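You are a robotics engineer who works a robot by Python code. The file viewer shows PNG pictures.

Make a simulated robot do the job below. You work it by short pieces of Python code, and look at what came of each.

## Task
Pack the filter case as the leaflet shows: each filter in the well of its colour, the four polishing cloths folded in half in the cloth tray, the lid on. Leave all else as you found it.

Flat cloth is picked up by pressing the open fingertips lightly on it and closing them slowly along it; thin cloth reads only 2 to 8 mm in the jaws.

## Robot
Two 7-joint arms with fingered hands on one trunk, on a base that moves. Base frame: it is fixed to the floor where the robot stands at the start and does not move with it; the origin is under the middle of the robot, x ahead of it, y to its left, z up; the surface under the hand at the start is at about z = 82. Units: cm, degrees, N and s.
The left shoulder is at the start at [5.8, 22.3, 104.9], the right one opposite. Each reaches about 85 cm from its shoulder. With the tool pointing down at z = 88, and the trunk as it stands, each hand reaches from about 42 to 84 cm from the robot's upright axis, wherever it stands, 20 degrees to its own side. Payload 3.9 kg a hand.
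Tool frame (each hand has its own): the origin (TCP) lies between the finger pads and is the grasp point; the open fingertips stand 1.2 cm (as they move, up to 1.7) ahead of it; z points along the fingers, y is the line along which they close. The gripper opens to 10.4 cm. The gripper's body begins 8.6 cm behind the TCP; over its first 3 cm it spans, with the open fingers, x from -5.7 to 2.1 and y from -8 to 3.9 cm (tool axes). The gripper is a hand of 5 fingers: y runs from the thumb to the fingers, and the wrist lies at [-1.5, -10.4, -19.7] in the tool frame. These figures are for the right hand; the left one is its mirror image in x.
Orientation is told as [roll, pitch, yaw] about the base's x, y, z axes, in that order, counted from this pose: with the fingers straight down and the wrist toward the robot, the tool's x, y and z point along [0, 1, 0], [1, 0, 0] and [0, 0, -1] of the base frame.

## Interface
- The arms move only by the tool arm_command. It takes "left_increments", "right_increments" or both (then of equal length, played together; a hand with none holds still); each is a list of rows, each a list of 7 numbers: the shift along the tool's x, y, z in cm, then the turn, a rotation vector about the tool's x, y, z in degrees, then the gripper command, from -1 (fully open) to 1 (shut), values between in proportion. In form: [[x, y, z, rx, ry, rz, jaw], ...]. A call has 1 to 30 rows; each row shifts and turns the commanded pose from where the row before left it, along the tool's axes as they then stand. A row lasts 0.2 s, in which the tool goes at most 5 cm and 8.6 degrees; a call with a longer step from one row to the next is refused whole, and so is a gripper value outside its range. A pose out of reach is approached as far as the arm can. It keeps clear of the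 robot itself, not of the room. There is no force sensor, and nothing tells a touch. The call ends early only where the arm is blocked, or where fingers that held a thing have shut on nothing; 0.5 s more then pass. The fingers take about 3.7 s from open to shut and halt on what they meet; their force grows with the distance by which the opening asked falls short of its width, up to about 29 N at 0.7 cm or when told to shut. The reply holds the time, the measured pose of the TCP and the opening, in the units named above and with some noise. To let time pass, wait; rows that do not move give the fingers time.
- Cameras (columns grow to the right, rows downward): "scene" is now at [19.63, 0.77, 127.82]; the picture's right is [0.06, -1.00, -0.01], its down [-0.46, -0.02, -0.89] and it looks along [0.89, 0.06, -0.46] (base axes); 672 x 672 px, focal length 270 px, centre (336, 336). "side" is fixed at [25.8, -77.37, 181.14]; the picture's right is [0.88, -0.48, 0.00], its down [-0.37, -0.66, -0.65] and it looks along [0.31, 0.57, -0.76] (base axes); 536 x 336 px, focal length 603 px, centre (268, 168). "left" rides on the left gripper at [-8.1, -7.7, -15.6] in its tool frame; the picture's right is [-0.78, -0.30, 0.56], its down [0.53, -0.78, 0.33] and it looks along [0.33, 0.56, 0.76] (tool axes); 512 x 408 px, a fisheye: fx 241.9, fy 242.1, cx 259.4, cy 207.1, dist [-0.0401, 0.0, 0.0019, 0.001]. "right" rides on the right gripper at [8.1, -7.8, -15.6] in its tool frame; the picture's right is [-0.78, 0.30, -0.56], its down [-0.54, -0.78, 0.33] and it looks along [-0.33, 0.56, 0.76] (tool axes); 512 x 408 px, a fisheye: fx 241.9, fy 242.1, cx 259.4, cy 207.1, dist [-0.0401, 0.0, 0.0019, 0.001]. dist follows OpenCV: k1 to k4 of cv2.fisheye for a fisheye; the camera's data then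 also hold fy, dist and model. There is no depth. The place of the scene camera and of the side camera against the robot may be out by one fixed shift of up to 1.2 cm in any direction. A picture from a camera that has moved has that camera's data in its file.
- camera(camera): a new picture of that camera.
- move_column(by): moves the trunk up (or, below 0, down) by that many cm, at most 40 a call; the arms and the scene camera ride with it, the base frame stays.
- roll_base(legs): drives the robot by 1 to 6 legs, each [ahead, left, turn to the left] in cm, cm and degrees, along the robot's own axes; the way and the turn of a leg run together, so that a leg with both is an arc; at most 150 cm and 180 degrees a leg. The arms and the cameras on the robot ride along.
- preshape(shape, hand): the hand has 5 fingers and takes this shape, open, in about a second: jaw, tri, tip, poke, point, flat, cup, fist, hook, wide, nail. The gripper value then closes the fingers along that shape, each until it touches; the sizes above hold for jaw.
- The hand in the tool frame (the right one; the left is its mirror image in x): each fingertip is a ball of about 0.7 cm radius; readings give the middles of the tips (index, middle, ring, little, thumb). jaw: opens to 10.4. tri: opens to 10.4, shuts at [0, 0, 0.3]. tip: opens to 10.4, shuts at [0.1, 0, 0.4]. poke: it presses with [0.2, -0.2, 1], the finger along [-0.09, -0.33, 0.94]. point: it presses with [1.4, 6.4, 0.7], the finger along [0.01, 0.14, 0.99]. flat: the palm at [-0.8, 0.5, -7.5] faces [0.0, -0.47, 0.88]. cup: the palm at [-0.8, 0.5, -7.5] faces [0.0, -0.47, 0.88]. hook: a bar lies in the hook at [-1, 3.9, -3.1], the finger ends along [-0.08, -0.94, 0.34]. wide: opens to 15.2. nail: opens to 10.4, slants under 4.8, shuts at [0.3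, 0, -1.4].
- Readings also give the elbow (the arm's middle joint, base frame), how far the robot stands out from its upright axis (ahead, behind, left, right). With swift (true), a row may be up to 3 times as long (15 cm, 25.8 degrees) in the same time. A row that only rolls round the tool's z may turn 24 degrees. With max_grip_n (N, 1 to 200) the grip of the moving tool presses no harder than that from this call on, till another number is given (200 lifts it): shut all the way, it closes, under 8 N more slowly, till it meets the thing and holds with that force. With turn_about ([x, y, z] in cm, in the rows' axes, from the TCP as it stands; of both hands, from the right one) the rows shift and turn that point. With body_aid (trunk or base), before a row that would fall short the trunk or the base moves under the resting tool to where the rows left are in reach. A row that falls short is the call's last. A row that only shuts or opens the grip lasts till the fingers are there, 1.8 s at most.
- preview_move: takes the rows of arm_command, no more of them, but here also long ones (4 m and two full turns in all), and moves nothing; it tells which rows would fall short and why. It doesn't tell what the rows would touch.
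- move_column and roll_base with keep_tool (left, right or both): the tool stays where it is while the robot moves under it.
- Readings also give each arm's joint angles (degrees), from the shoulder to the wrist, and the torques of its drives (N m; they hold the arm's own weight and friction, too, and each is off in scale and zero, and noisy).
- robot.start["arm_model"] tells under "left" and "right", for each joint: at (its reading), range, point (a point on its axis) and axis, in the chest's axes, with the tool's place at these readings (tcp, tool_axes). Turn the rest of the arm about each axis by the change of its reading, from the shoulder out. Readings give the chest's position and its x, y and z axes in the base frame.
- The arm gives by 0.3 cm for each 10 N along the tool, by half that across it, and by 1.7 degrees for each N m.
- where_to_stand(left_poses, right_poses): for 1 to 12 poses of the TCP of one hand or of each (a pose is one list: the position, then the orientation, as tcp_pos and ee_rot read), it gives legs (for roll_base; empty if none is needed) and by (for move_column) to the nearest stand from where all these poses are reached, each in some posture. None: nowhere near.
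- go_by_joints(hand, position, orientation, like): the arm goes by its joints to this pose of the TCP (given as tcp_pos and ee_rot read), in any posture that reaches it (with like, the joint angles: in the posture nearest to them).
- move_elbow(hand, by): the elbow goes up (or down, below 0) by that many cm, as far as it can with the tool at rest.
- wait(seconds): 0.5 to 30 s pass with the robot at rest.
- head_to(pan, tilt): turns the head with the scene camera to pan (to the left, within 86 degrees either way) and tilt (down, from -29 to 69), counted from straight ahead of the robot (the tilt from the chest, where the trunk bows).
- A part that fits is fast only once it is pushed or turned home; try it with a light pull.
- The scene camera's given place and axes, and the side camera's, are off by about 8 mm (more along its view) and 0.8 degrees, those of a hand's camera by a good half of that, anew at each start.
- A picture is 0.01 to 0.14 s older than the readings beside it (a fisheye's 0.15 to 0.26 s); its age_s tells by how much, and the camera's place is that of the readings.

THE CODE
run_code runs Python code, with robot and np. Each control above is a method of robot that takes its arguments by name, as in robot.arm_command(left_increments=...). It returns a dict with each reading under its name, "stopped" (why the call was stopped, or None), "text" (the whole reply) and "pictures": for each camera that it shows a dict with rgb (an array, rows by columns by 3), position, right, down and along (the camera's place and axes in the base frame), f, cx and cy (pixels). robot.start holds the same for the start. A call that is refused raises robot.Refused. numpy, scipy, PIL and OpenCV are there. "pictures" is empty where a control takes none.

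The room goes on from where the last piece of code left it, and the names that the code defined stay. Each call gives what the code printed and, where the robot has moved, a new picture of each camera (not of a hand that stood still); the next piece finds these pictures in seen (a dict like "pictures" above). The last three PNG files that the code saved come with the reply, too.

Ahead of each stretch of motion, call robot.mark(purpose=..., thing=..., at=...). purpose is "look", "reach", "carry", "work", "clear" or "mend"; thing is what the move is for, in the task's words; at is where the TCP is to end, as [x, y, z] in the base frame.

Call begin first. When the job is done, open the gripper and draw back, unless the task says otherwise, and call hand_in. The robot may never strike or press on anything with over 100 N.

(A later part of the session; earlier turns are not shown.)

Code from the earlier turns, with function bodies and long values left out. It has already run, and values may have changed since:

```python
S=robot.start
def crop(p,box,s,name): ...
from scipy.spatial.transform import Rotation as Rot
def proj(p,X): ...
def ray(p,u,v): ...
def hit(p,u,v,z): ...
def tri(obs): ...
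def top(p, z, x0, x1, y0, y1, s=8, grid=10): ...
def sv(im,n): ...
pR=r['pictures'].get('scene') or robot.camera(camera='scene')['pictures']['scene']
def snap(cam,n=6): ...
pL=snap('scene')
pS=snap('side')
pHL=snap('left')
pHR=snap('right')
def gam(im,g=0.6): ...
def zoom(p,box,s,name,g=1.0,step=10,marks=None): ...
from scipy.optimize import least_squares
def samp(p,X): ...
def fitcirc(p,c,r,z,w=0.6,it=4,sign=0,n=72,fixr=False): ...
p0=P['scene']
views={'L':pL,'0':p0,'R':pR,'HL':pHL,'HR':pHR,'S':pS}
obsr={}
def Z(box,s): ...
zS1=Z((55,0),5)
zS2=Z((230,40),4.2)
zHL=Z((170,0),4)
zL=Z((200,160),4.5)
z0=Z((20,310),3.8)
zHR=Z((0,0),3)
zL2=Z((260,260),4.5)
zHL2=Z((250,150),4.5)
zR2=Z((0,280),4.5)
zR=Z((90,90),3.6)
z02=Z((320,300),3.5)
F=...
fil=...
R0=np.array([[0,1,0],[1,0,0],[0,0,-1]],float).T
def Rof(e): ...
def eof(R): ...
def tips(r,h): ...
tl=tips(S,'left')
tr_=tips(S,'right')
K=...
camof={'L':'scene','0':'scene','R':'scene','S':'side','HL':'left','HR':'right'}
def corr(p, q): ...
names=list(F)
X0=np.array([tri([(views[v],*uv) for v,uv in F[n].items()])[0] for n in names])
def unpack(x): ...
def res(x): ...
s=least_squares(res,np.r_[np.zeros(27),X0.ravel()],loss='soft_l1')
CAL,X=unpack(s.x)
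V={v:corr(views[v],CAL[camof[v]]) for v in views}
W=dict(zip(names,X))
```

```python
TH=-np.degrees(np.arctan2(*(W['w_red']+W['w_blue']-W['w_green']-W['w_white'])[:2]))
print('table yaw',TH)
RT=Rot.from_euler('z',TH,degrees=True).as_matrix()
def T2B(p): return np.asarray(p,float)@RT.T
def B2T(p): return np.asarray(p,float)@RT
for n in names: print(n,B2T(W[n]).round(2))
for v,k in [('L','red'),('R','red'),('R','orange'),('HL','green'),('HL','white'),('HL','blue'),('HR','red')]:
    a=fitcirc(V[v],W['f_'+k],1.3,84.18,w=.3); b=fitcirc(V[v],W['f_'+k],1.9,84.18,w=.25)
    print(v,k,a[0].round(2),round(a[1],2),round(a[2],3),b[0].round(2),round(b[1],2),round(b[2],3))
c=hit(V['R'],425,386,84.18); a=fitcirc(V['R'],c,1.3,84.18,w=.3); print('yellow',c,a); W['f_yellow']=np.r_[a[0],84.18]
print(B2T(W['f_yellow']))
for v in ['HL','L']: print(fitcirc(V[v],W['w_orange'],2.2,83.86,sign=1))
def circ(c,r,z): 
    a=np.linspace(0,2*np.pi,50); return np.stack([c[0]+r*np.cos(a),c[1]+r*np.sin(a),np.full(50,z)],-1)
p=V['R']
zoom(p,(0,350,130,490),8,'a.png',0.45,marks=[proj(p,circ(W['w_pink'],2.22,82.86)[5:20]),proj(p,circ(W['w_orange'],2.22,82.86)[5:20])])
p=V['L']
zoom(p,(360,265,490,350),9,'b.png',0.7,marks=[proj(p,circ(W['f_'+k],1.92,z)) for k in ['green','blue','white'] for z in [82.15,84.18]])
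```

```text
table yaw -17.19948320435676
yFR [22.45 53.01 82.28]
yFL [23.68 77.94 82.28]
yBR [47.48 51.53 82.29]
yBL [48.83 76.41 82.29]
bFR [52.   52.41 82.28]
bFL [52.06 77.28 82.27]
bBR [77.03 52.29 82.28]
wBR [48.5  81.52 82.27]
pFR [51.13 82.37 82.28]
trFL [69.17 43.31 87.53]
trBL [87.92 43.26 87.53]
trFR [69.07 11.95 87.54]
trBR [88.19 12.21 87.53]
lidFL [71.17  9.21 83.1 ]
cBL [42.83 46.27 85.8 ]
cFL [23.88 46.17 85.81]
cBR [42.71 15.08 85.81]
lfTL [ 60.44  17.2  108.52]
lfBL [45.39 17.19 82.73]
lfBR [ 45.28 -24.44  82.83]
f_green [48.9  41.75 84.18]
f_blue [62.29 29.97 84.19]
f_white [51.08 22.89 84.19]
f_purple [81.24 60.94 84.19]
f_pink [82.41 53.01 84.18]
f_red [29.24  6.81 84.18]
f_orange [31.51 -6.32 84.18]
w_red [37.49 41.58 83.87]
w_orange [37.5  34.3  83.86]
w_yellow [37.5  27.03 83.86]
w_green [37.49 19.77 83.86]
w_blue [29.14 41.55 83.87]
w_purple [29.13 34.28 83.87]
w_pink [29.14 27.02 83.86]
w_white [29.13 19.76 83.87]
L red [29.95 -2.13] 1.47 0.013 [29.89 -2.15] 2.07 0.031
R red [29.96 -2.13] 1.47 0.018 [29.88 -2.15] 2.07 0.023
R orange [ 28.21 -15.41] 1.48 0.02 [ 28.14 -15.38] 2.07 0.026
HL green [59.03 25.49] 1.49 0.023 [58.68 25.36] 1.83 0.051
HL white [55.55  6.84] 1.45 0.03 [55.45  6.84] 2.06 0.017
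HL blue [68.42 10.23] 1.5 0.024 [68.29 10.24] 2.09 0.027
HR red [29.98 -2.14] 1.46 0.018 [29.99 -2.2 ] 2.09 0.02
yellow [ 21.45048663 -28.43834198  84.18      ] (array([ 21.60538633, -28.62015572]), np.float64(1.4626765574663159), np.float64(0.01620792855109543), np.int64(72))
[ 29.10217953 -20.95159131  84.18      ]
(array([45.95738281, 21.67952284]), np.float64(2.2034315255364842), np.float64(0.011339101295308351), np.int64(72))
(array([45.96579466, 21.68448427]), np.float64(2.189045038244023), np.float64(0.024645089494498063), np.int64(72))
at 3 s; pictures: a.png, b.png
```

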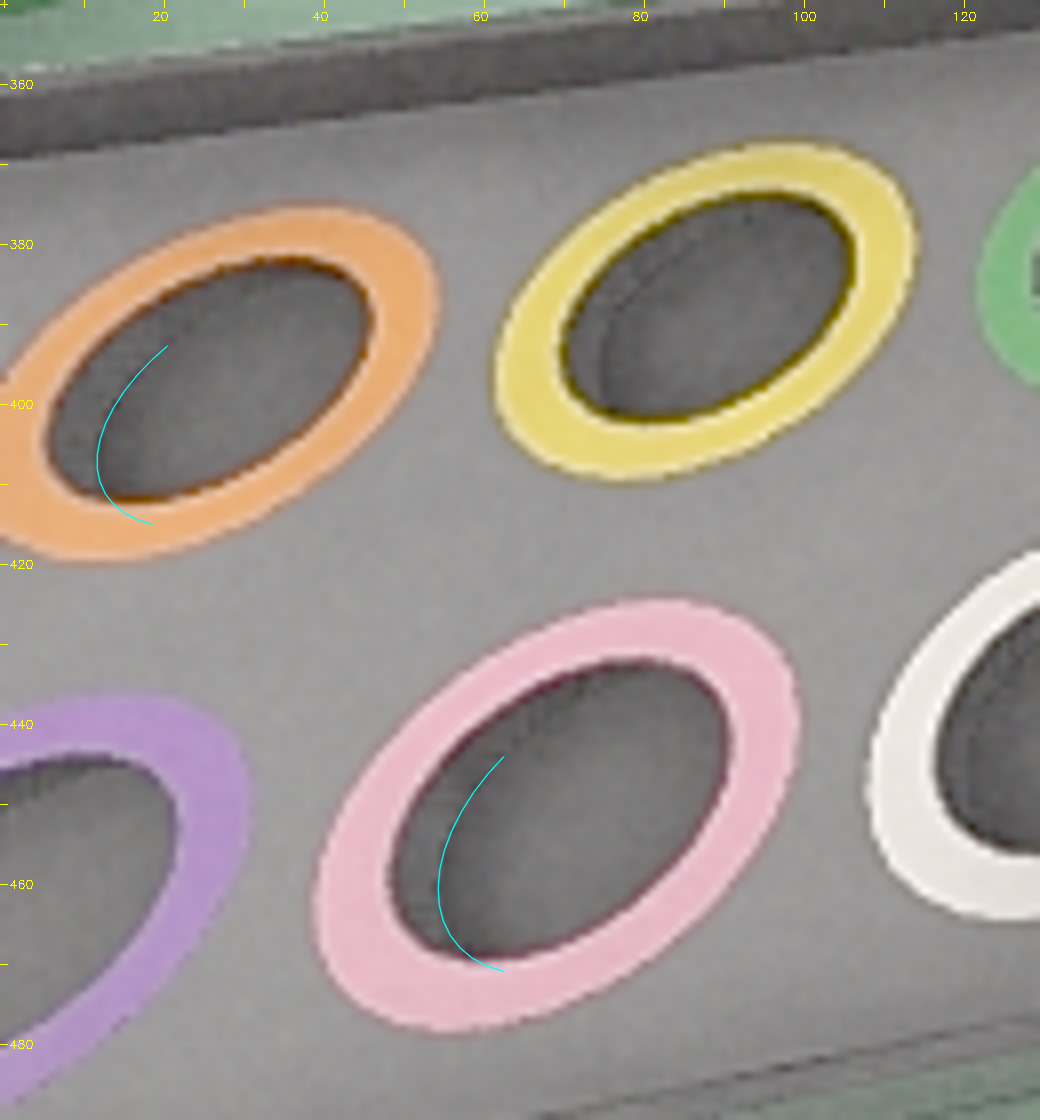

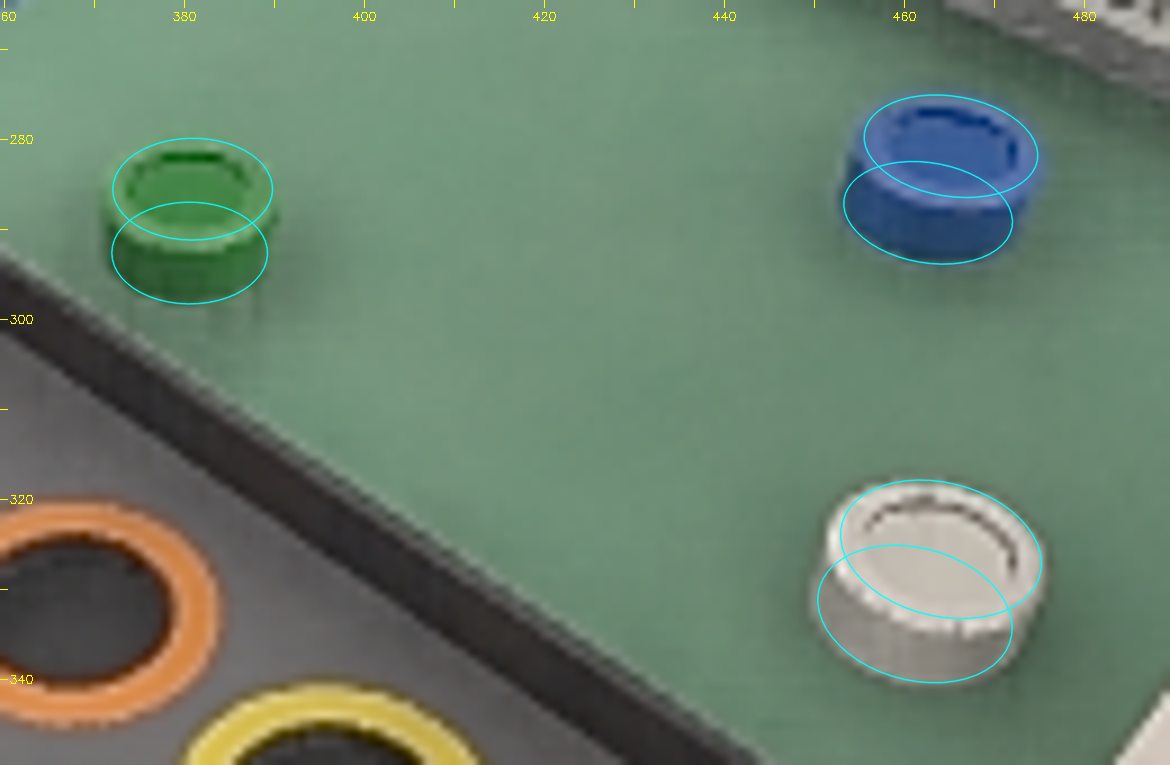

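```python
AM=S['arm_model']
def fk(h,q):
    m=AM[h]; R=np.eye(3); t=np.zeros(3); pts=[];axs=[]
    for i in range(7):
        p=R@np.array(m['point'][i])+t; a=R@np.array(m['axis'][i]); a/=np.linalg.norm(a); pts.append(p); axs.append(a)
        Ri=Rot.from_rotvec(a*np.radians(q[i]-m['at'][i])).as_matrix()
        R=Ri@R; t=Ri@(t-p)+p
    return R@np.array(m['tcp'])+t, R@np.array(m['tool_axes']).T, np.array(pts), np.array(axs)
def chest_of(r): return np.array(r['chest position']),np.array(r['chest axes']).T
def chest_at(u,v,yaw=0,z=105.5,pitch=9.83,dx=1.74):
    # stand in the table frame -> chest pose in the table frame
    Rz=Rot.from_euler('z',yaw,degrees=True).as_matrix()
    return np.array([u,v,0])+Rz@np.array([dx,0,z]), Rz@Rot.from_euler('y',pitch,degrees=True).as_matrix()
def ik(h,ch,pos,R,q0,it=60,reg=0.0):
    cp,cR=ch; pos=cR.T@(np.asarray(pos,float)-cp); R=cR.T@R
    rg=np.array(AM[h]['range']); q=np.array(q0,float)
    for _ in range(it):
        p,Rc,pts,axs=fk(h,q)
        e=np.r_[pos-p,25*Rot.from_matrix(R@Rc.T).as_rotvec()]
        if np.linalg.norm(e)<0.01: break
        J=np.vstack([np.cross(axs,p-pts).T,25*axs.T])
        w=np.clip(np.minimum(q-rg[:,0],rg[:,1]-q)/25,0.03,1)
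        Jw=J*w; dq=w*(Jw.T@np.linalg.solve(Jw@Jw.T+2*np.eye(6),e))
        dq=np.degrees(dq); dq*=min(1,12/abs(dq).max())
        q=np.clip(q+dq,rg[:,0]+1,rg[:,1]-1)
    marg=np.minimum(q-rg[:,0],rg[:,1]-q)
    return q,np.linalg.norm(e),marg,pts@cR.T+cp
qL=S['left_joint angles']; qR=S['right_joint angles']
def test(h,ch,lst,q0=None):
    q=q0 if q0 is not None else (qL if h=='left' else qR)
    for nm,pos,e in lst:
        q,err,mg,pts=ik(h,ch,pos,Rof(e),q)
        print(h,nm,np.round(pos,0),e,'err %.2f'%err,q.round(0),'marg',mg.min().round(0),'elb',pts[3].round(0),'wr',pts[5].round(0))
WT={k:B2T(v) for k,v in W.items()}
ch=chest_at(-16,19)
test('left',ch,[('fg',WT['f_green'],[0,0,0]),('wg',WT['w_green'],[0,0,-15]),('fw',WT['f_white'],[0,0,-30]),('ww',WT['w_white'],[0,0,-20]),('fb',WT['f_blue'],[0,0,-10]),('wb',WT['w_blue'],[0,0,0])])
test('right',ch,[('fr',WT['f_red'],[0,0,0]),('wr',WT['w_red'],[0,0,20]),('fo',WT['f_orange'],[0,0,0]),('wo',WT['w_orange'],[0,0,20]),('fy',WT['f_yellow'],[0,0,-20]),('wy',WT['w_yellow'],[0,0,20])])
def poseB(posT,eT): return list(T2B(posT))+list(eof(RT@Rof(eT)))
print(robot.where_to_stand(left_poses=[poseB(WT['f_green'],[0,0,0]),poseB(WT['w_green'],[0,0,-15])],right_poses=[poseB(WT['f_yellow'],[0,0,-15]),poseB(WT['f_red'],[0,0,0]),poseB(WT['w_red'],[0,0,15])])['text'])
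print(robot.where_to_stand(right_poses=[poseB([80.6,-6.4,85],[0,0,0])])['text'])
```

```text
left fg [49. 42. 84.] [0, 0, 0] err 0.00 [ 75.  37. -52.  85.  45. -80.  36.] marg 35.0 elb [15. 60. 94.] wr [ 38.  43. 104.]
left wg [37. 20. 84.] [0, 0, -15] err 0.00 [ 74.  19. -61. 104.  38. -92.  52.] marg 23.0 elb [18. 50. 92.] wr [ 28.  24. 104.]
left fw [51. 23. 84.] [0, 0, -30] err 0.00 [ 81.  15. -57.  68.  54. -71.  13.] marg 38.0 elb [20. 48. 96.] wr [ 43.  29. 104.]
left ww [29. 20. 84.] [0, 0, -20] err 0.00 [ 71.  23. -63. 121.  39. -98.  58.] marg 17.0 elb [17. 52. 91.] wr [ 20.  25. 104.]
left fb [62. 30. 84.] [0, 0, -10] err 0.13 [ 97.  -4. -52.   8.  51. -54.   0.] marg 6.0 elb [ 22.  37. 104.] wr [ 52.  33. 104.]
left wb [29. 42. 84.] [0, 0, 0] err 0.00 [ 55.  55. -40. 132.  45. -95.  56.] marg 12.0 elb [ 5. 67. 92.] wr [ 19.  43. 104.]
right fr [29.  7. 84.] [0, 0, 0] err 0.00 [  97.   44.  -89.  129. -129.   88.  -94.] marg 15.0 elb [ 14. -25. 104.] wr [ 19.   5. 104.]
right wr [37. 42. 84.] [0, 0, 20] err 0.00 [  97.  -15.  -89.   64. -126.   72. -116.] marg 8.0 elb [ 21.   7. 103.] wr [ 28.  37. 104.]
right fo [32. -6. 84.] [0, 0, 0] err 0.01 [  96.   67.  -88.  127. -125.   72. -115.] marg 17.0 elb [  4. -33. 104.] wr [ 21.  -8. 104.]
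right wo [38. 34. 84.] [0, 0, 20] err 0.00 [  97.   -2.  -89.   81. -127.   74. -113.] marg 21.0 elb [ 22.  -0. 103.] wr [ 28.  29. 104.]
right fy [ 29. -21.  84.] [0, 0, -20] err 0.00 [  96.   86.  -88.  124. -124.   70. -116.] marg 20.0 elb [ -6. -36. 105.] wr [ 19. -19. 104.]
right wy [37. 27. 84.] [0, 0, 20] err 0.00 [  97.   11.  -89.   93. -126.   74. -113.] marg 34.0 elb [ 22.  -8. 103.] wr [ 28.  22. 104.]
legs: [[7.5, 15.0, 0.0]]
by: 20.0
legs: [[7.5, 0.0, 0.0], [0.0, 0.0, 15.0]]
by: 0.0
at 3 s; pictures: scene, side
```

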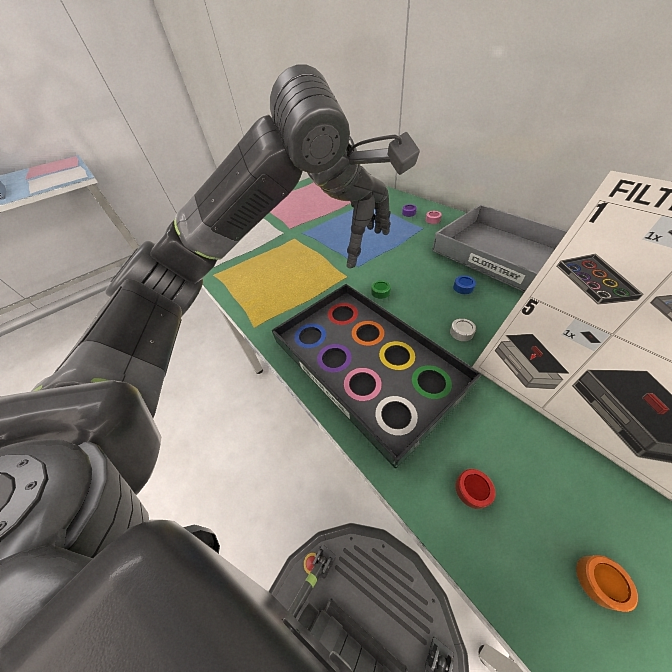

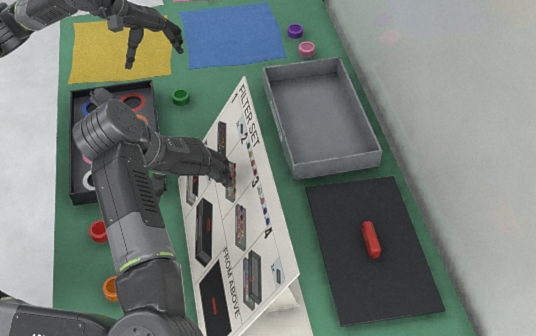

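```python
def standT(legs,st=(0.36,0.05,0.0)):
    x,y,h=st
    for a,l,t in legs:
        c,s_=np.cos(np.radians(h)),np.sin(np.radians(h)); x+=a*c-l*s_; y+=a*s_+l*c; h+=t
    return B2T([x,y,0])[:2].round(1),round(h-TH,1)
for h in ['left','right']:
  for u in [82,86,90,95]:
    r=robot.where_to_stand(**{h+'_poses':[poseB([u,57,84],[0,0,0])]})
    print(h,u,r['text'].replace('\n',' '),standT(r['legs']) if r.get('legs') is not None else None)
a=fk('left',qL); b=fk('right',qL); print(a[0],b[0]); print(a[1].round(2)); print(b[1].round(2))
for px in [(458,247),(524,205),(541,203),(417,243)]: print(px,B2T(hit(V['R'],*px,0)).round(0))
print('table corner',B2T(hit(V['R'],495,435,82.15)), 'leg',B2T(hit(V['L'],260,371,0)))
for px in [(318,480),(270,492),(360,495),(392,535),(213,610),(230,540)]: print('base',px,hit(V['R'],*px,25).round(0))
zoom(pR,(380,0,672,300),3.5,'a.png',1.0)
```

```text
left 82 legs: [[22.5, 37.5, 0.0], [0.0, 0.0, -30.0]] by: 0.0 (array([10.7, 42.6]), np.float64(-12.8))
left 86 legs: [[30.0, 22.5, 0.0], [0.0, 0.0, -30.0]] by: 20.0 (array([22.3, 30.5]), np.float64(-12.8))
left 90 legs: [[30.0, 22.5, 0.0], [0.0, 0.0, -30.0]] by: 20.0 (array([22.3, 30.5]), np.float64(-12.8))
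left 95 legs: [[30.0, 45.0, 0.0], [0.0, 0.0, -60.0]] by: 20.0 (array([15.7, 52. ]), np.float64(-42.8))
right 82 legs: [[30.0, 60.0, 0.0]] by: 0.0 (array([11.2, 66.3]), np.float64(17.2))
right 86 legs: [[22.5, 52.5, 0.0], [0.0, 0.0, 30.0]] by: 0.0 (array([ 6.3, 57. ]), np.float64(47.2))
right 90 legs: [[22.5, 52.5, 0.0], [0.0, 0.0, 30.0]] by: 0.0 (array([ 6.3, 57. ]), np.float64(47.2))
right 95 legs: [[22.5, 52.5, 0.0], [0.0, 0.0, 30.0]] by: 0.0 (array([ 6.3, 57. ]), np.float64(47.2))
[53.08261238 26.23683191  0.15977146] [ 53.07632748 -26.32260713   0.13124647]
[[-0.    0.98  0.17]
 [ 1.    0.   -0.  ]
 [-0.    0.17 -0.98]]
[[ 0.    0.98  0.17]
 [ 1.   -0.    0.  ]
 [ 0.    0.17 -0.98]]
(458, 247) [ 159. -138.    0.]
(524, 205) [ 209. -232.    0.]
(541, 203) [ 211. -253.    0.]
(417, 243) [ 167. -107.    0.]
table corner [ 20.1468209 -29.5133793  82.15     ] leg [ 26.13996492 107.49539683   0.        ]
base (318, 480) [ 23. -13.  25.]
base (270, 492) [27.  2. 25.]
base (360, 495) [ 12. -22.  25.]
base (392, 535) [ -1. -25.  25.]
base (213, 610) [10. 24. 25.]
base (230, 540) [21. 16. 25.]
at 3 s; pictures: scene, side, a.png
```

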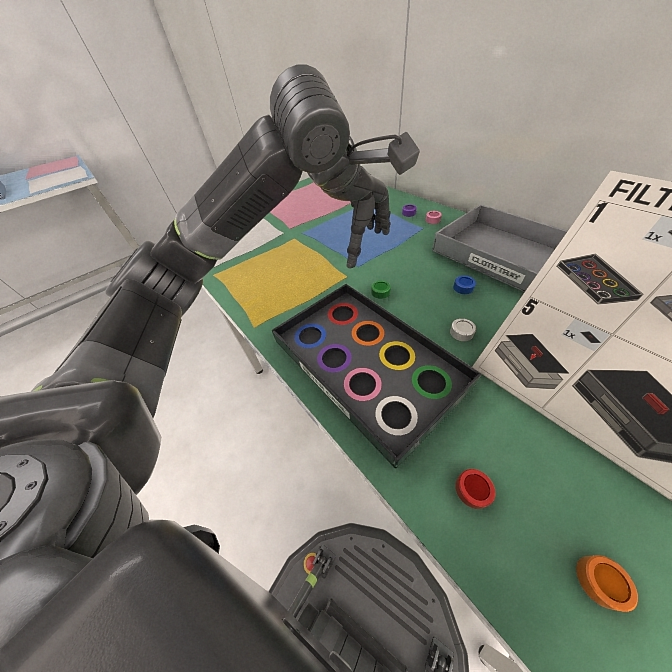

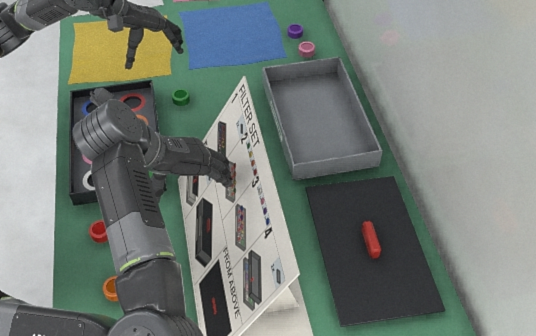

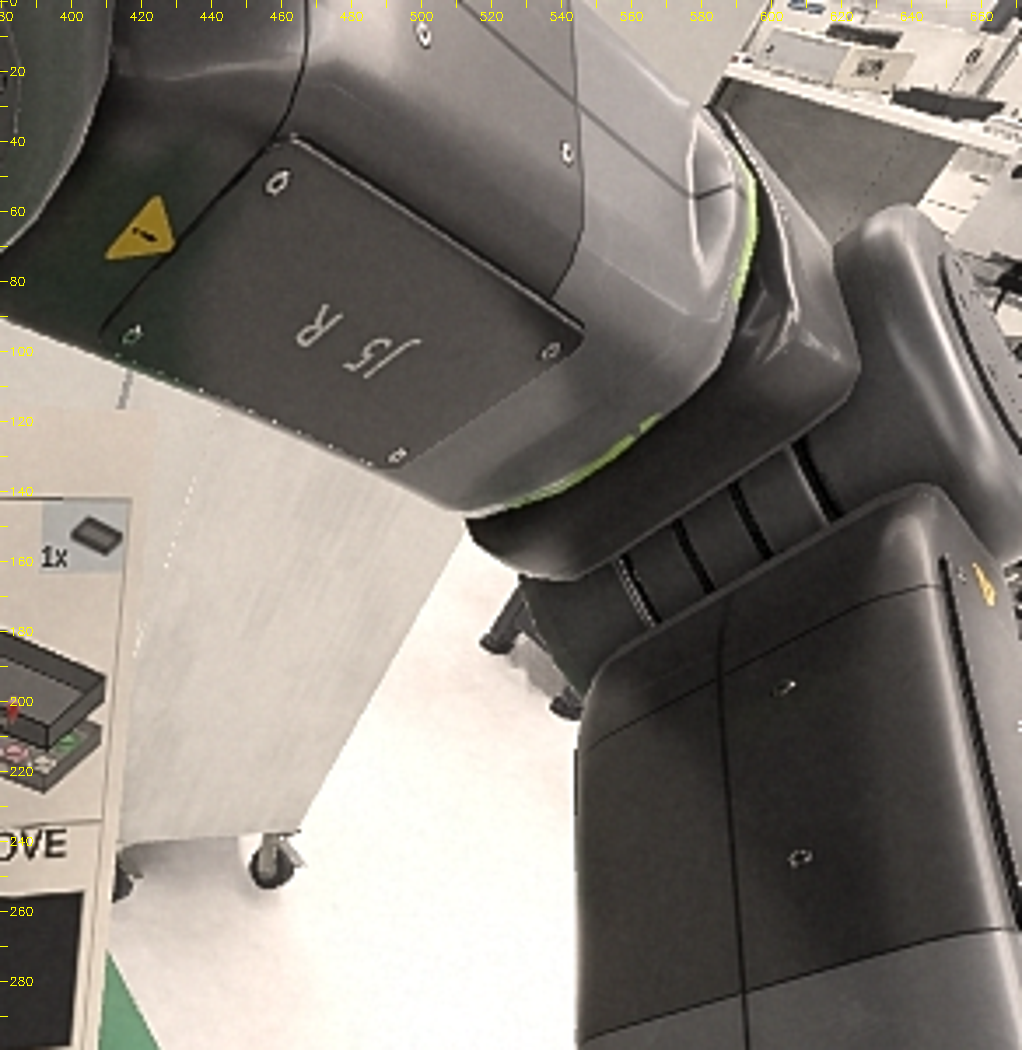

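```python
robot.mark(purpose="reach",thing="green filter",at=[59.0,25.5,84.0])
r=robot.move_column(by=19)
print(r['text'])
```

```text
time_s: 6.0
left_tcp_pos: [54.62, 26.31, 115.29]
left_ee_rot: [-0.1, 0.2, 0.0]
left_width: 10.37
left_shape: jaw
left_fingertips: [[-0.61, 5.83, 0.27], [1.06, 5.88, 0.4], [2.72, 5.97, -0.01], [4.34, 5.71, -1.93], [0.0, -5.89, 0.25]]
left_joint angles: [67.4, 40.5, -35.9, 97.9, 49.6, -99.7, 32.7]
left_joint torques: [16.31, 2.96, 5.03, 0.86, -0.31, 0.85, 0.07]
left_elbow: [25.4, 42.7, 116.5]
right_tcp_pos: [45.04, -14.69, 120.65]
right_ee_rot: [0.3, -0.1, -0.1]
right_width: 10.37
right_shape: jaw
right_fingertips: [[0.57, 5.81, 0.31], [-1.11, 5.97, 0.41], [-2.75, 5.85, 0.04], [-4.29, 5.72, -1.96], [0.04, -5.91, 0.24]]
right_joint angles: [99.4, 43.1, -70.5, 115.3, -108.4, 97.8, -112.3]
right_joint torques: [13.58, -1.37, 6.26, -1.19, -0.53, -0.22, -0.06]
right_elbow: [25.9, -43.31, 129.6]
trunk travel left (down, up): [-36.3, 2.8]
robot x, y, heading: [0.36, 0.05, 0.0]
stands out: [62.0, 32.0, 51.0, 50.0]
chest position: [-2.66, 0.03, 124.87]
chest axes: [[1.0, 0.0, -0.0056], [0.0, 1.0, -0.0003], [0.0056, 0.0003, 1.0]]
head pan, tilt: [33.1, 42.0]
at 6 s; pictures: scene, right, left, side
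```

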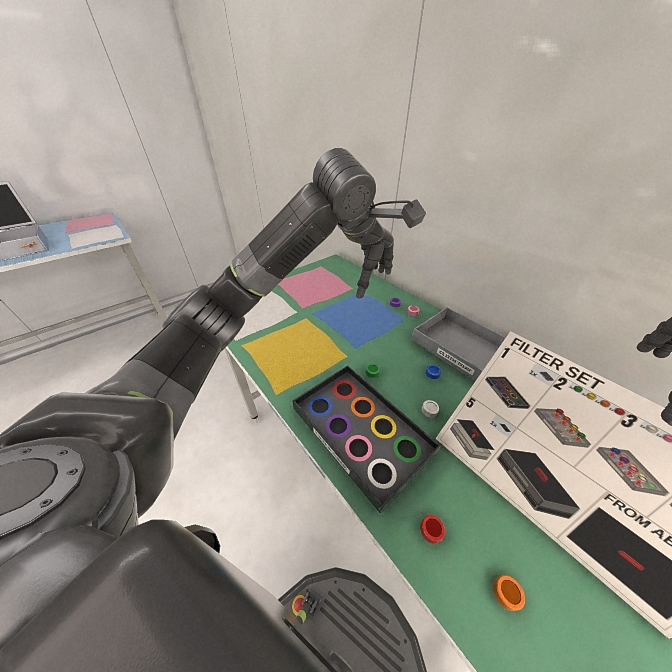

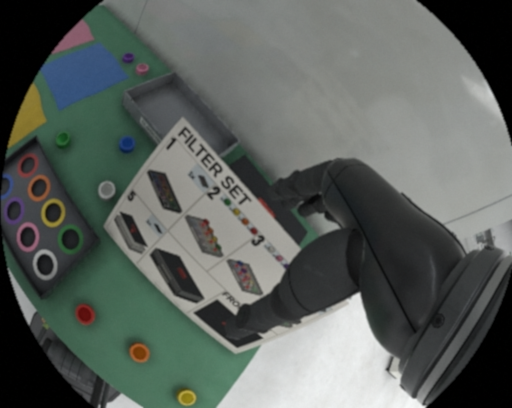

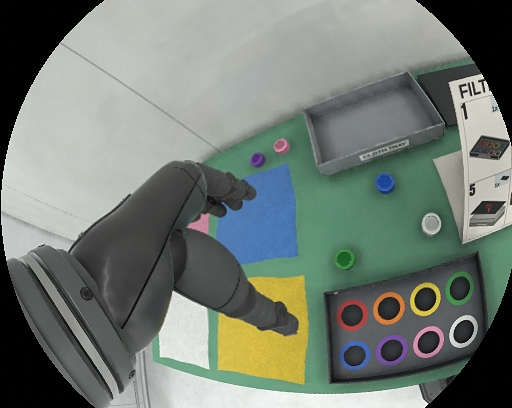

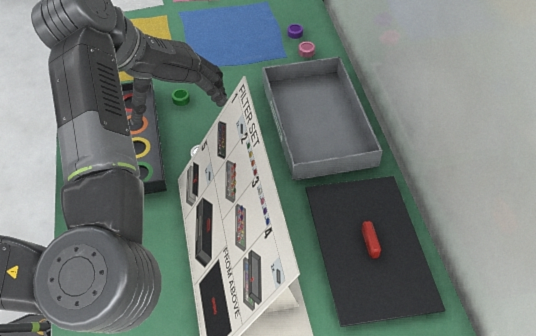

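```python
cur=r
def addview(name,cam,p=None,rings=True,fils=()):
    p=p or snap(cam); views[name]=p; camof[name]=cam; pc=corr(p,CAL[cam])
    for k in rings if rings is not True else ['red','orange','yellow','green','blue','purple','pink','white']:
        X=W['w_'+k]
        try:
            c,rr,e,n=fitcirc(pc,X,2.2,X[2],sign=1,w=.5); c2,r2,e2,n2=fitcirc(pc,c,3.09,X[2],w=.4)
        except Exception as ex: continue
        ok=e<.04 and n>55 and np.hypot(*(c-c2))<.08
        print(name,k,B2T([*(c-X[:2]),0])[:2].round(2),round(rr,2),round(e,3),n,ok)
        if ok: F['w_'+k][name]=tuple(proj(pc,[*(c+c2)/2,X[2]]))
    for k in fils:
        X=W['f_'+k]; c,rr,e,n=fitcirc(pc,X,1.47,X[2],w=.35)
        ok=e<.05 and abs(rr-1.47)<.1
        print(name,'f',k,B2T([*(c-X[:2]),0])[:2].round(2),round(rr,2),round(e,3),n,ok)
        if ok: F.setdefault('f_'+k,{})[name]=tuple(proj(pc,[*c,X[2]]))
addview('L2','scene',fils=['red','orange'])
addview('HL2','left',fils=['green','blue','white'])
addview('HR2','right',fils=['red','orange','yellow'])
F['f_yellow']['R']=tuple(proj(V['R'],W['f_yellow']))
def solve():
    global names,CAL,V,W,WT
    names=[n for n in F if len(F[n])>1]
    x0=np.r_[CAL['scene'],CAL['side'],CAL['left'],CAL['right'],np.array([W[n] for n in names]).ravel()]
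    s=least_squares(res,x0,loss='soft_l1'); CAL,X=unpack(s.x); print(s.cost,len(s.fun))
    for k,v in CAL.items(): print(k,v.round(2))
    V={v:corr(views[v],CAL[camof[v]]) for v in views}; W.update(dict(zip(names,X))); WT={k:B2T(v) for k,v in W.items()}
solve()
for n in names:
    if n[1]=='_' or n in('yFR','cBL','trFL'): print(n,WT[n].round(2),max(np.abs(proj(V[v],W[n])-uv).max() for v,uv in F[n].items()).round(2))
crop(views['L2'],(430,320,672,660),3.4,'a.png')
crop(views['L2'],(0,160,200,300),5,'b.png')
qL=r['left_joint angles']; qR=r['right_joint angles']
def chest_hi(u,v,yaw=0): return chest_at(u,v,yaw,124.87,0.32,-3.02)
ch=chest_hi(-4,19)
test('left',ch,[('fg',WT['f_green'],[0,0,0]),('wg',WT['w_green'],[0,0,-15]),('fw',WT['f_white'],[0,0,-30]),('ww',WT['w_white'],[0,0,-20]),('fb',WT['f_blue'],[0,0,-10]),('wb',WT['w_blue'],[0,0,0])])
test('right',ch,[('fr',WT['f_red'],[0,0,0]),('wr',WT['w_red'],[0,0,20]),('fo',WT['f_orange'],[0,0,0]),('wo',WT['w_orange'],[0,0,20]),('fy',WT['f_yellow'],[0,0,-20]),('wy',WT['w_yellow'],[0,0,20])])
```

```text
L2 red [0.03 0.09] 2.15 0.03 70 True
L2 orange [0.  0.1] 2.17 0.025 72 True
L2 yellow [0.   0.08] 2.18 0.027 72 True
L2 green [-0.01  0.05] 2.17 0.023 72 True
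L2 blue [0.   0.13] 2.17 0.028 71 True
L2 purple [-0.02  0.1 ] 2.17 0.026 72 True
L2 pink [-0.03  0.09] 2.19 0.018 72 True
L2 white [-0.02  0.07] 2.19 0.023 72 True
L2 f red [-0.    0.03] 1.46 0.017 72 True
L2 f orange [-0.04 -0.08] 1.48 0.016 72 True
HL2 red [0.05 0.18] 2.18 0.028 72 True
HL2 orange [0.04 0.16] 2.19 0.019 72 True
HL2 yellow [0.05 0.16] 2.2 0.022 72 True
HL2 green [0.04 0.13] 2.19 0.02 72 True
HL2 blue [0.02 0.18] 2.19 0.025 72 True
HL2 purple [0.03 0.16] 2.18 0.02 72 True
HL2 pink [0.03 0.14] 2.2 0.013 72 True
HL2 white [0.04 0.14] 2.21 0.019 72 True
HL2 f green [0.04 0.25] 1.47 0.051 72 False
HL2 f blue [0.15 0.16] 1.5 0.058 72 False
HL2 f white [0.   0.12] 1.5 0.029 72 True
HR2 red [0.1  0.16] 2.11 0.036 72 False
HR2 orange [0.06 0.15] 2.12 0.025 72 True
HR2 yellow [0.05 0.16] 2.11 0.024 72 True
HR2 green [0.05 0.12] 2.12 0.025 72 True
HR2 blue [0.09 0.18] 2.12 0.033 41 False
HR2 purple [0.06 0.15] 2.12 0.021 72 True
HR2 pink [0.04 0.14] 2.11 0.026 72 True
HR2 white [0.02 0.12] 2.1 0.026 72 True
HR2 f red [-0.01  0.11] 1.45 0.031 72 True
HR2 f orange [-0.03 -0.02] 1.42 0.023 72 True
HR2 f yellow [-0.04  0.06] 1.43 0.027 72 True
44.725759269683394 405
scene [ 0.53  0.19  0.64  0.47  0.26 -0.12 -0.18  0.39 -0.16]
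side [ 0.48 -0.04  0.47 -0.16 -0.06  0.11]
left [-0.25 -0.1   0.69 -0.04  0.42 -0.39]
right [-0.27  0.02  1.03 -0.4  -0.31  0.11]
yFR [22.41 53.21 82.04] 0.26
trFL [69.29 43.38 87.34] 0.69
cBL [42.91 46.42 85.56] 0.47
f_green [48.99 41.87 83.94] 0.84
f_blue [62.46 30.03 83.95] 0.41
f_white [51.2  22.92 83.95] 1.14
f_purple [81.38 61.09 83.95] 1.59
f_pink [82.57 53.14 83.95] 1.57
f_red [29.23  6.76 83.94] 0.24
f_orange [31.49 -6.51 83.95] 1.23
w_red [37.55 41.74 83.61] 0.18
w_orange [37.55 34.42 83.6 ] 0.11
w_yellow [37.55 27.11 83.6 ] 0.19
w_green [37.54 19.79 83.61] 0.16
w_blue [29.15 41.73 83.61] 0.1
w_purple [29.14 34.42 83.61] 0.12
w_pink [29.13 27.11 83.61] 0.12
w_white [29.12 19.8  83.61] 0.2
f_yellow [ 29.07 -21.18  83.95] 0.21
left fg [49. 42. 84.] [0, 0, 0] err 0.00 [ 33.  36. -43.  91.  25. -64.  39.] marg 51.0 elb [ 13.  59. 103.] wr [ 39.  43. 104.]
left wg [38. 20. 84.] [0, 0, -15] err 0.00 [ 29.  18. -58. 105.   8. -78.  46.] marg 37.0 elb [13. 50. 98.] wr [ 28.  24. 103.]
left fw [51. 23. 84.] [0, 0, -30] err 0.00 [ 45.  17. -56.  76.  35. -58.  17.] marg 40.0 elb [ 20.  49. 103.] wr [ 43.  29. 104.]
left ww [29. 20. 84.] [0, 0, -20] err 0.01 [ 22.  23. -63. 119.   3. -82.  49.] marg 25.0 elb [ 9. 52. 97.] wr [ 20.  25. 103.]
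left fb [62. 30. 84.] [0, 0, -10] err 0.00 [ 56.   8. -50.  43.  32. -50.  19.] marg 31.0 elb [ 25.  44. 108.] wr [ 52.  33. 104.]
left wb [29. 42. 84.] [0, 0, 0] err 0.00 [  7.  55. -44. 129.  10. -69.  62.] marg 15.0 elb [  1.  67. 105.] wr [ 19.  43. 103.]
right fr [29.  7. 84.] [0, 0, 0] err 0.01 [  82.   33. -131.  127. -163.   76.  -59.] marg 1.0 elb [ 25. -20. 120.] wr [ 19.   5. 104.]
right wr [38. 42. 84.] [0, 0, 20] err 0.01 [  53.  -15.  -87.   65. -162.   70. -112.] marg 2.0 elb [ 22.   7. 106.] wr [ 28.  37. 103.]
right fo [31. -7. 84.] [0, 0, 0] err 0.29 [   6.   56.  -37.  125. -163.   65. -125.] marg 1.0 elb [  0. -30. 106.] wr [ 21.  -8. 104.]
right wo [38. 34. 84.] [0, 0, 20] err 0.01 [  51.   -2.  -84.   82. -163.   74. -113.] marg 1.0 elb [ 22.  -0. 104.] wr [ 28.  29. 103.]
right fy [ 29. -21.  84.] [0, 0, -20] err 0.01 [ -13.   78.  -24.  122. -163.   53.  -99.] marg 1.0 elb [ -3. -35. 117.] wr [ 19. -19. 104.]
right wy [38. 27. 84.] [0, 0, 20] err 0.00 [  49.   11.  -82.   94. -163.   74. -116.] marg 1.0 elb [ 22.  -7. 104.] wr [ 28.  22. 103.]
at 6 s; pictures: a.png, b.png
```

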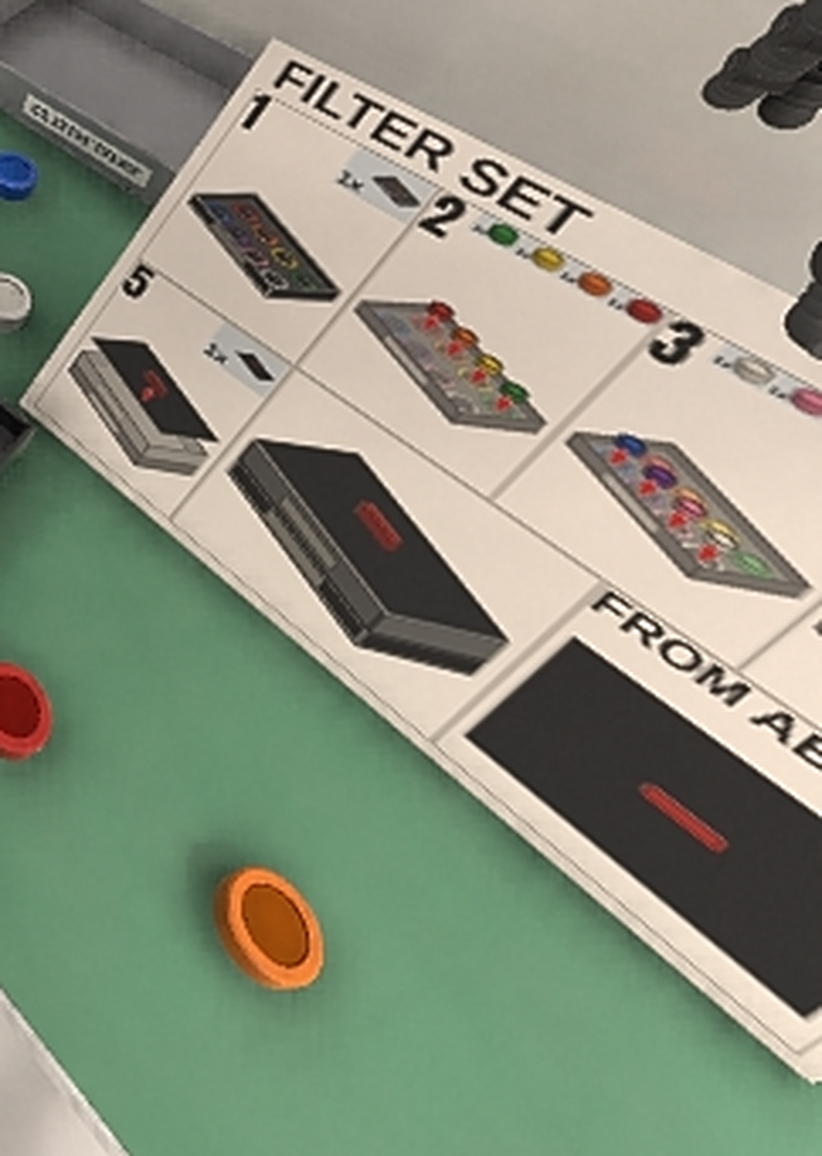

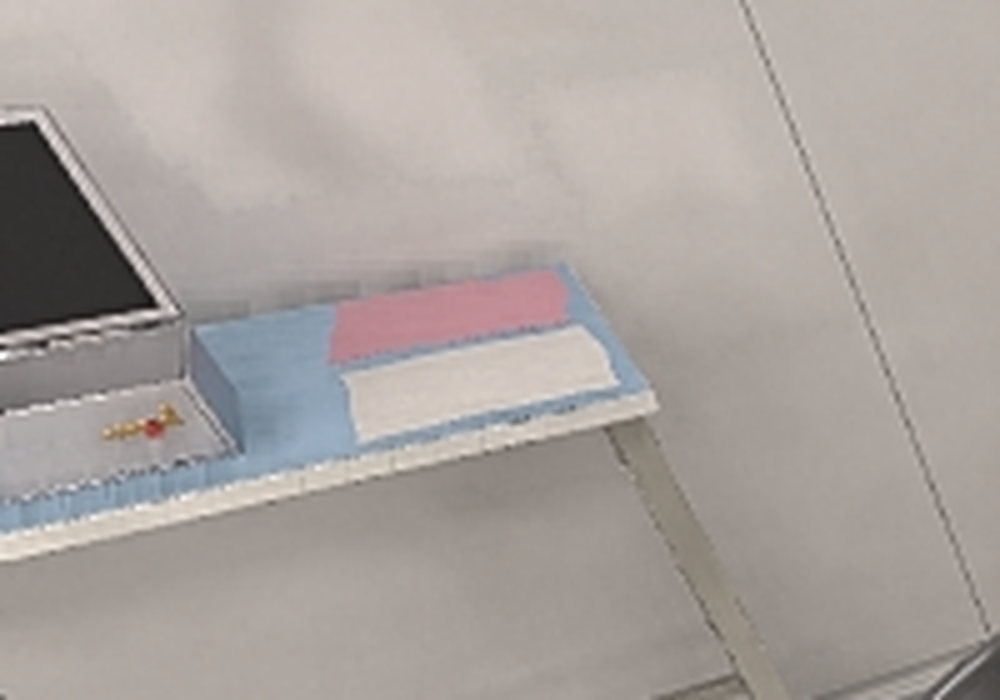

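```python
def ikbest(h,ch,pos,R,q0,wt=None,it=80):
    # IK with null-space pull to keep clear of limits
    cp,cR=ch; posc=cR.T@(np.asarray(pos,float)-cp); Rc_=cR.T@R; rg=np.array(AM[h]['range'])
    def f(q):
        p,Rc,pts,axs=fk(h,q); mg=np.minimum(q-rg[:,0],rg[:,1]-q)
        return np.r_[10*(posc-p),250*Rot.from_matrix(Rc_@Rc.T).as_rotvec(),0.05*np.maximum(0,45-mg),0.003*(q-q0)]
    q0=np.clip(np.array(q0,float),rg[:,0]+2,rg[:,1]-2)
    s=least_squares(f,q0,bounds=(rg[:,0],rg[:,1]),max_nfev=it)
    q=s.x; pts=fk(h,q)[2]
    return q,np.linalg.norm(s.fun[:6])/10,np.minimum(q-rg[:,0],rg[:,1]-q),pts@cR.T+cp
def test(h,ch,lst,q0=None):
    q=q0 if q0 is not None else (qL if h=='left' else qR)
    for nm,pos,e in lst:
        q,err,mg,pts=ikbest(h,ch,pos,Rof(e),q)
        print(h[0],nm,np.round(pos,0),e,'err %.2f'%err,q.round(0),'mg',mg.min().round(0),'elb',pts[3].round(0),'wr',pts[5].round(0))
for st in [(-6,19),(-10,15)]:
  ch=chest_hi(*st); print(st)
  test('left',ch,[('fg',WT['f_green'],[0,0,0]),('wg',WT['w_green'],[0,0,-15]),('fw',WT['f_white'],[0,0,-30]),('ww',WT['w_white'],[0,0,-20]),('fb',WT['f_blue'],[0,0,-10]),('wb',WT['w_blue'],[0,0,0])])
  test('right',ch,[('fy',WT['f_yellow'],[0,0,-20]),('wy',WT['w_yellow'],[0,0,20]),('fo',WT['f_orange'],[0,0,0]),('wo',WT['w_orange'],[0,0,20]),('fr',WT['f_red'],[0,0,0]),('wr',WT['w_red'],[0,0,20])])
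ch=chest_hi(-10,65)
test('right',ch,[('cl',[35,55,83],[0,0,15]),('cl',[35,55,103],[0,0,15]),('cl',[55,55,83],[0,0,15])])
print(robot.where_to_stand(left_poses=[poseB(WT['f_green'],[0,0,0]),poseB(WT['w_green'],[0,0,-15]),poseB(WT['w_white'],[0,0,-15]),poseB(WT['w_blue'],[0,0,0]),poseB(WT['f_blue'],[0,0,-10])],right_poses=[poseB(WT['f_yellow'],[0,0,-15]),poseB(WT['f_red'],[0,0,0]),poseB(WT['w_red'],[0,0,15])])['text'])
```

```text
(-6, 19)
l fg [49. 42. 84.] [0, 0, 0] err 0.00 [ 37.  35. -47.  86.  27. -62.  39.] mg 53.0 elb [ 13.  59. 104.] wr [ 39.  43. 104.]
l wg [38. 20. 84.] [0, 0, -15] err 0.00 [ 51.  24. -83. 101.  20. -71.  67.] mg 43.0 elb [ 19.  53. 106.] wr [ 28.  24. 103.]
l fw [51. 23. 84.] [0, 0, -30] err 0.00 [ 64.  21. -86.  70.  50. -43.  30.] mg 44.0 elb [ 23.  51. 111.] wr [ 43.  29. 104.]
l ww [29. 20. 84.] [0, 0, -20] err 0.00 [  61.   27. -103.  116.   17.  -73.   84.] mg 28.0 elb [ 21.  54. 110.] wr [ 20.  25. 103.]
l fb [62. 30. 84.] [0, 0, -10] err 0.01 [ 70.   7. -89.  30.  66. -36.  23.] mg 28.0 elb [ 25.  43. 113.] wr [ 52.  33. 104.]
l wb [29. 42. 84.] [0, 0, 0] err 0.00 [ 43.  62. -83. 126.  12. -65.  82.] mg 18.0 elb [  6.  69. 113.] wr [ 19.  43. 103.]
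r fy [ 29. -21.  84.] [0, 0, -20] err 0.01 [ -14.   69.  -16.  119. -159.   57. -112.] mg 5.0 elb [ -6. -34. 112.] wr [ 19. -19. 104.]
r wy [38. 27. 84.] [0, 0, 20] err 0.00 [  73.    8. -109.   90. -148.   61.  -94.] mg 16.0 elb [ 26.  -6. 115.] wr [ 28.  22. 103.]
r fo [31. -7. 84.] [0, 0, 0] err 0.01 [  21.   60.  -53.  122. -162.   63. -116.] mg 2.0 elb [  2. -31. 109.] wr [ 21.  -8. 104.]
r wo [38. 34. 84.] [0, 0, 20] err 0.00 [  73.   -5. -110.   78. -144.   61.  -94.] mg 18.0 elb [ 26.   1. 114.] wr [ 28.  29. 103.]
r fr [29.  7. 84.] [0, 0, 0] err 0.01 [  69.   40. -113.  124. -164.   77.  -76.] mg 0.0 elb [ 19. -23. 114.] wr [ 19.   5. 104.]
r wr [38. 42. 84.] [0, 0, 20] err 0.00 [  71.  -19. -110.   60. -139.   58.  -98.] mg 4.0 elb [ 23.   9. 114.] wr [ 28.  37. 103.]
(-10, 15)
l fg [49. 42. 84.] [0, 0, 0] err 0.00 [ 40.  33. -42.  74.  31. -58.  28.] mg 56.0 elb [ 10.  54. 104.] wr [ 39.  43. 104.]
l wg [38. 20. 84.] [0, 0, -15] err 0.00 [ 37.  23. -58.  97.  17. -70.  44.] mg 45.0 elb [ 10.  48. 101.] wr [ 28.  24. 103.]
l fw [51. 23. 84.] [0, 0, -30] err 0.00 [ 63.  20. -78.  59.  59. -42.  13.] mg 43.0 elb [ 19.  47. 111.] wr [ 43.  29. 104.]
l ww [29. 20. 84.] [0, 0, -20] err 0.00 [ 44.  33. -78. 113.  17. -70.  61.] mg 31.0 elb [ 11.  54. 104.] wr [ 20.  25. 103.]
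l fb [62. 30. 84.] [0, 0, -10] err 1.88 [ 69.  -0. -67.   7.  67. -33.  -4.] mg 5.0 elb [ 22.  35. 114.] wr [ 50.  33. 104.]
l wb [29. 42. 84.] [0, 0, 0] err 22.65 [ 62.  15. -36.   2.  63. -64. -29.] mg 0.0 elb [ 20.  45. 111.] wr [45. 53. 97.]
r fy [ 29. -21.  84.] [0, 0, -20] err 0.01 [  36.   72.  -70.  116. -159.   59.  -95.] mg 5.0 elb [ -2. -38. 116.] wr [ 19. -19. 104.]
r wy [38. 27. 84.] [0, 0, 20] err 0.00 [  74.   -0. -109.   75. -142.   56. -100.] mg 22.0 elb [ 22.  -5. 115.] wr [ 28.  22. 103.]
r fo [31. -7. 84.] [0, 0, 0] err 0.01 [  65.   55. -102.  116. -159.   60.  -94.] mg 5.0 elb [  9. -33. 116.] wr [ 21.  -8. 104.]
r wo [38. 34. 84.] [0, 0, 20] err 0.00 [  72.  -14. -109.   59. -138.   54. -103.] mg 9.0 elb [ 20.   2. 114.] wr [ 28.  29. 103.]
r fr [29.  7. 84.] [0, 0, 0] err 0.00 [  73.   31. -113.  115. -157.   75.  -75.] mg 7.0 elb [ 18. -23. 116.] wr [ 19.   5. 104.]
r wr [38. 42. 84.] [0, 0, 20] err 1.81 [  60.  -23.  -90.   45. -152.   56. -116.] mg 0.0 elb [ 16.   7. 110.] wr [ 28.  35. 103.]
r cl [35 55 83] [0, 0, 15] err 0.00 [  68.   37. -104.  104. -154.   55. -102.] mg 10.0 elb [ 16.  24. 114.] wr [ 25.  51. 103.]
r cl [ 35  55 103] [0, 0, 15] err 0.00 [  98.   42. -103.  119. -125.   65. -108.] mg 25.0 elb [ 16.  22. 128.] wr [ 25.  51. 123.]
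r cl [55 55 83] [0, 0, 15] err 0.00 [  74.   14. -106.   47. -111.   32. -144.] mg 28.0 elb [ 22.  37. 115.] wr [ 45.  51. 103.]
legs: [[15.0, 15.0, 0.0], [0.0, 0.0, -15.0]]
by: 0.0
at 6 s; pictures: scene, side
```

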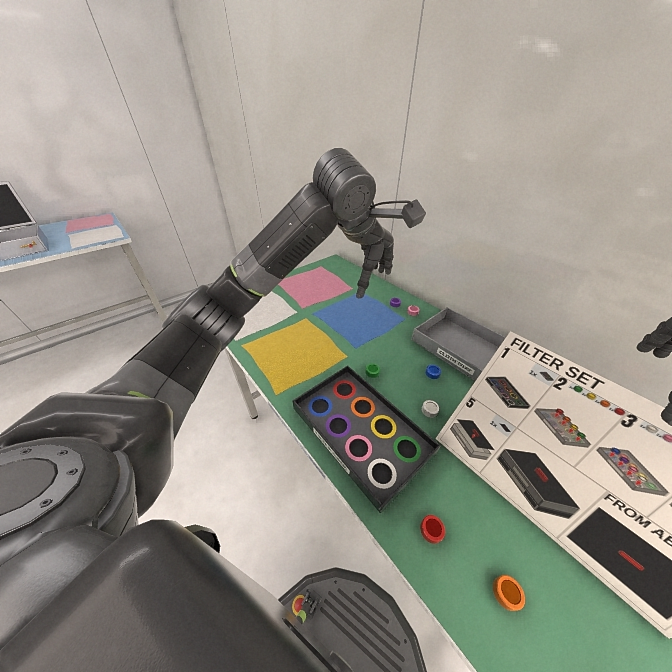

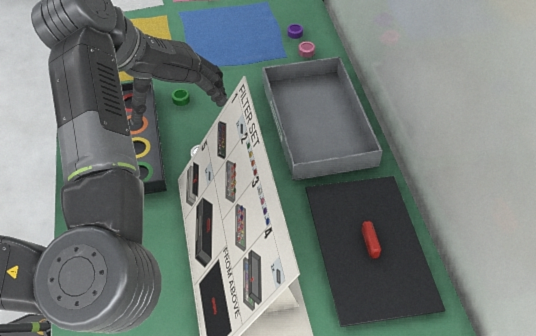

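```python
def upd(r):
    global cur
    cur=r
    if r.get('stopped'): print('STOPPED',r['stopped'])
    return r
def baseT(r=None):
    x,y,h=(r or cur)['robot x, y, heading']; return np.r_[B2T([x,y,0])[:2],h-TH]
def leg_to(u,v,yaw=0,frm=None):
    b=baseT() if frm is None else np.array(frm,float); d=np.array([u-b[0],v-b[1],0]); t=yaw-b[2]
    d=Rot.from_euler('z',-(b[2]+t/2),degrees=True).apply(d); a=np.radians(t)/2
    if abs(a)>1e-4: d*=a/np.sin(a)
    return [round(float(d[0]),2),round(float(d[1]),2),round(float(t),2)]
def poseT(h,r=None):
    r=r or cur; return B2T(r[h+'_tcp_pos']),RT.T@Rof(r[h+'_ee_rot'])
def show(r=None):
    r=r or cur
    print('t',r['time_s'],'base',baseT(r).round(2),'chest z',r['chest position'][2])
    for h in ['left','right']:
        p,R=poseT(h,r); print(' ',h,p.round(2),eof(R).round(1),'w',r[h+'_width'],r[h+'_shape'],'q',r[h+'_joint angles'],'elb',B2T(r[h+'_elbow']).round(0))
def mark(purpose,thing,atT): robot.mark(purpose=purpose,thing=thing,at=[round(float(a),1) for a in T2B(atT)])
mark('reach','green filter',WT['f_green'])
leg=leg_to(-3,19); print(leg)
upd(robot.roll_base(legs=[leg])); show()
upd(robot.head_to(pan=6,tilt=52))
upd(robot.preshape(shape='tri',hand='left')); show(); print(cur['left_fingertips'])
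```

```text
[-0.48, 19.2, -17.2]
t 8.2 base [-3.24 18.71 -0.1 ] chest z 124.88
  left [ 51.21  45.18 115.31] [-0.1  0.1  0.1] w 10.37 jaw q [67.4, 40.5, -35.9, 97.9, 49.6, -99.7, 32.7] elb [ 22.  61. 116.]
  right [ 41.68   4.19 120.78] [ 0.2 -0.1 -0. ] w 10.37 jaw q [99.5, 43.0, -70.5, 115.2, -108.3, 97.9, -112.4] elb [ 23. -25. 130.]
t 10.4 base [-3.24 18.71 -0.1 ] chest z 124.88
  left [ 51.21  45.02 115.35] [0.  0.1 0.1] w 10.21 tri q [67.5, 40.5, -35.9, 97.9, 49.6, -99.7, 32.7] elb [ 22.  61. 116.]
  right [ 41.68   4.03 120.77] [ 0.3 -0.1 -0. ] w 10.37 jaw q [99.5, 43.0, -70.5, 115.2, -108.3, 97.9, -112.4] elb [ 23. -25. 130.]
[[-0.76, 5.77, 0.3], [0.97, 5.94, 0.44], [2.56, -0.83, -5.11], [3.69, -0.91, -5.64], [0.0, -5.89, 0.25]]
at 10 s; pictures: scene, right, left, side
```

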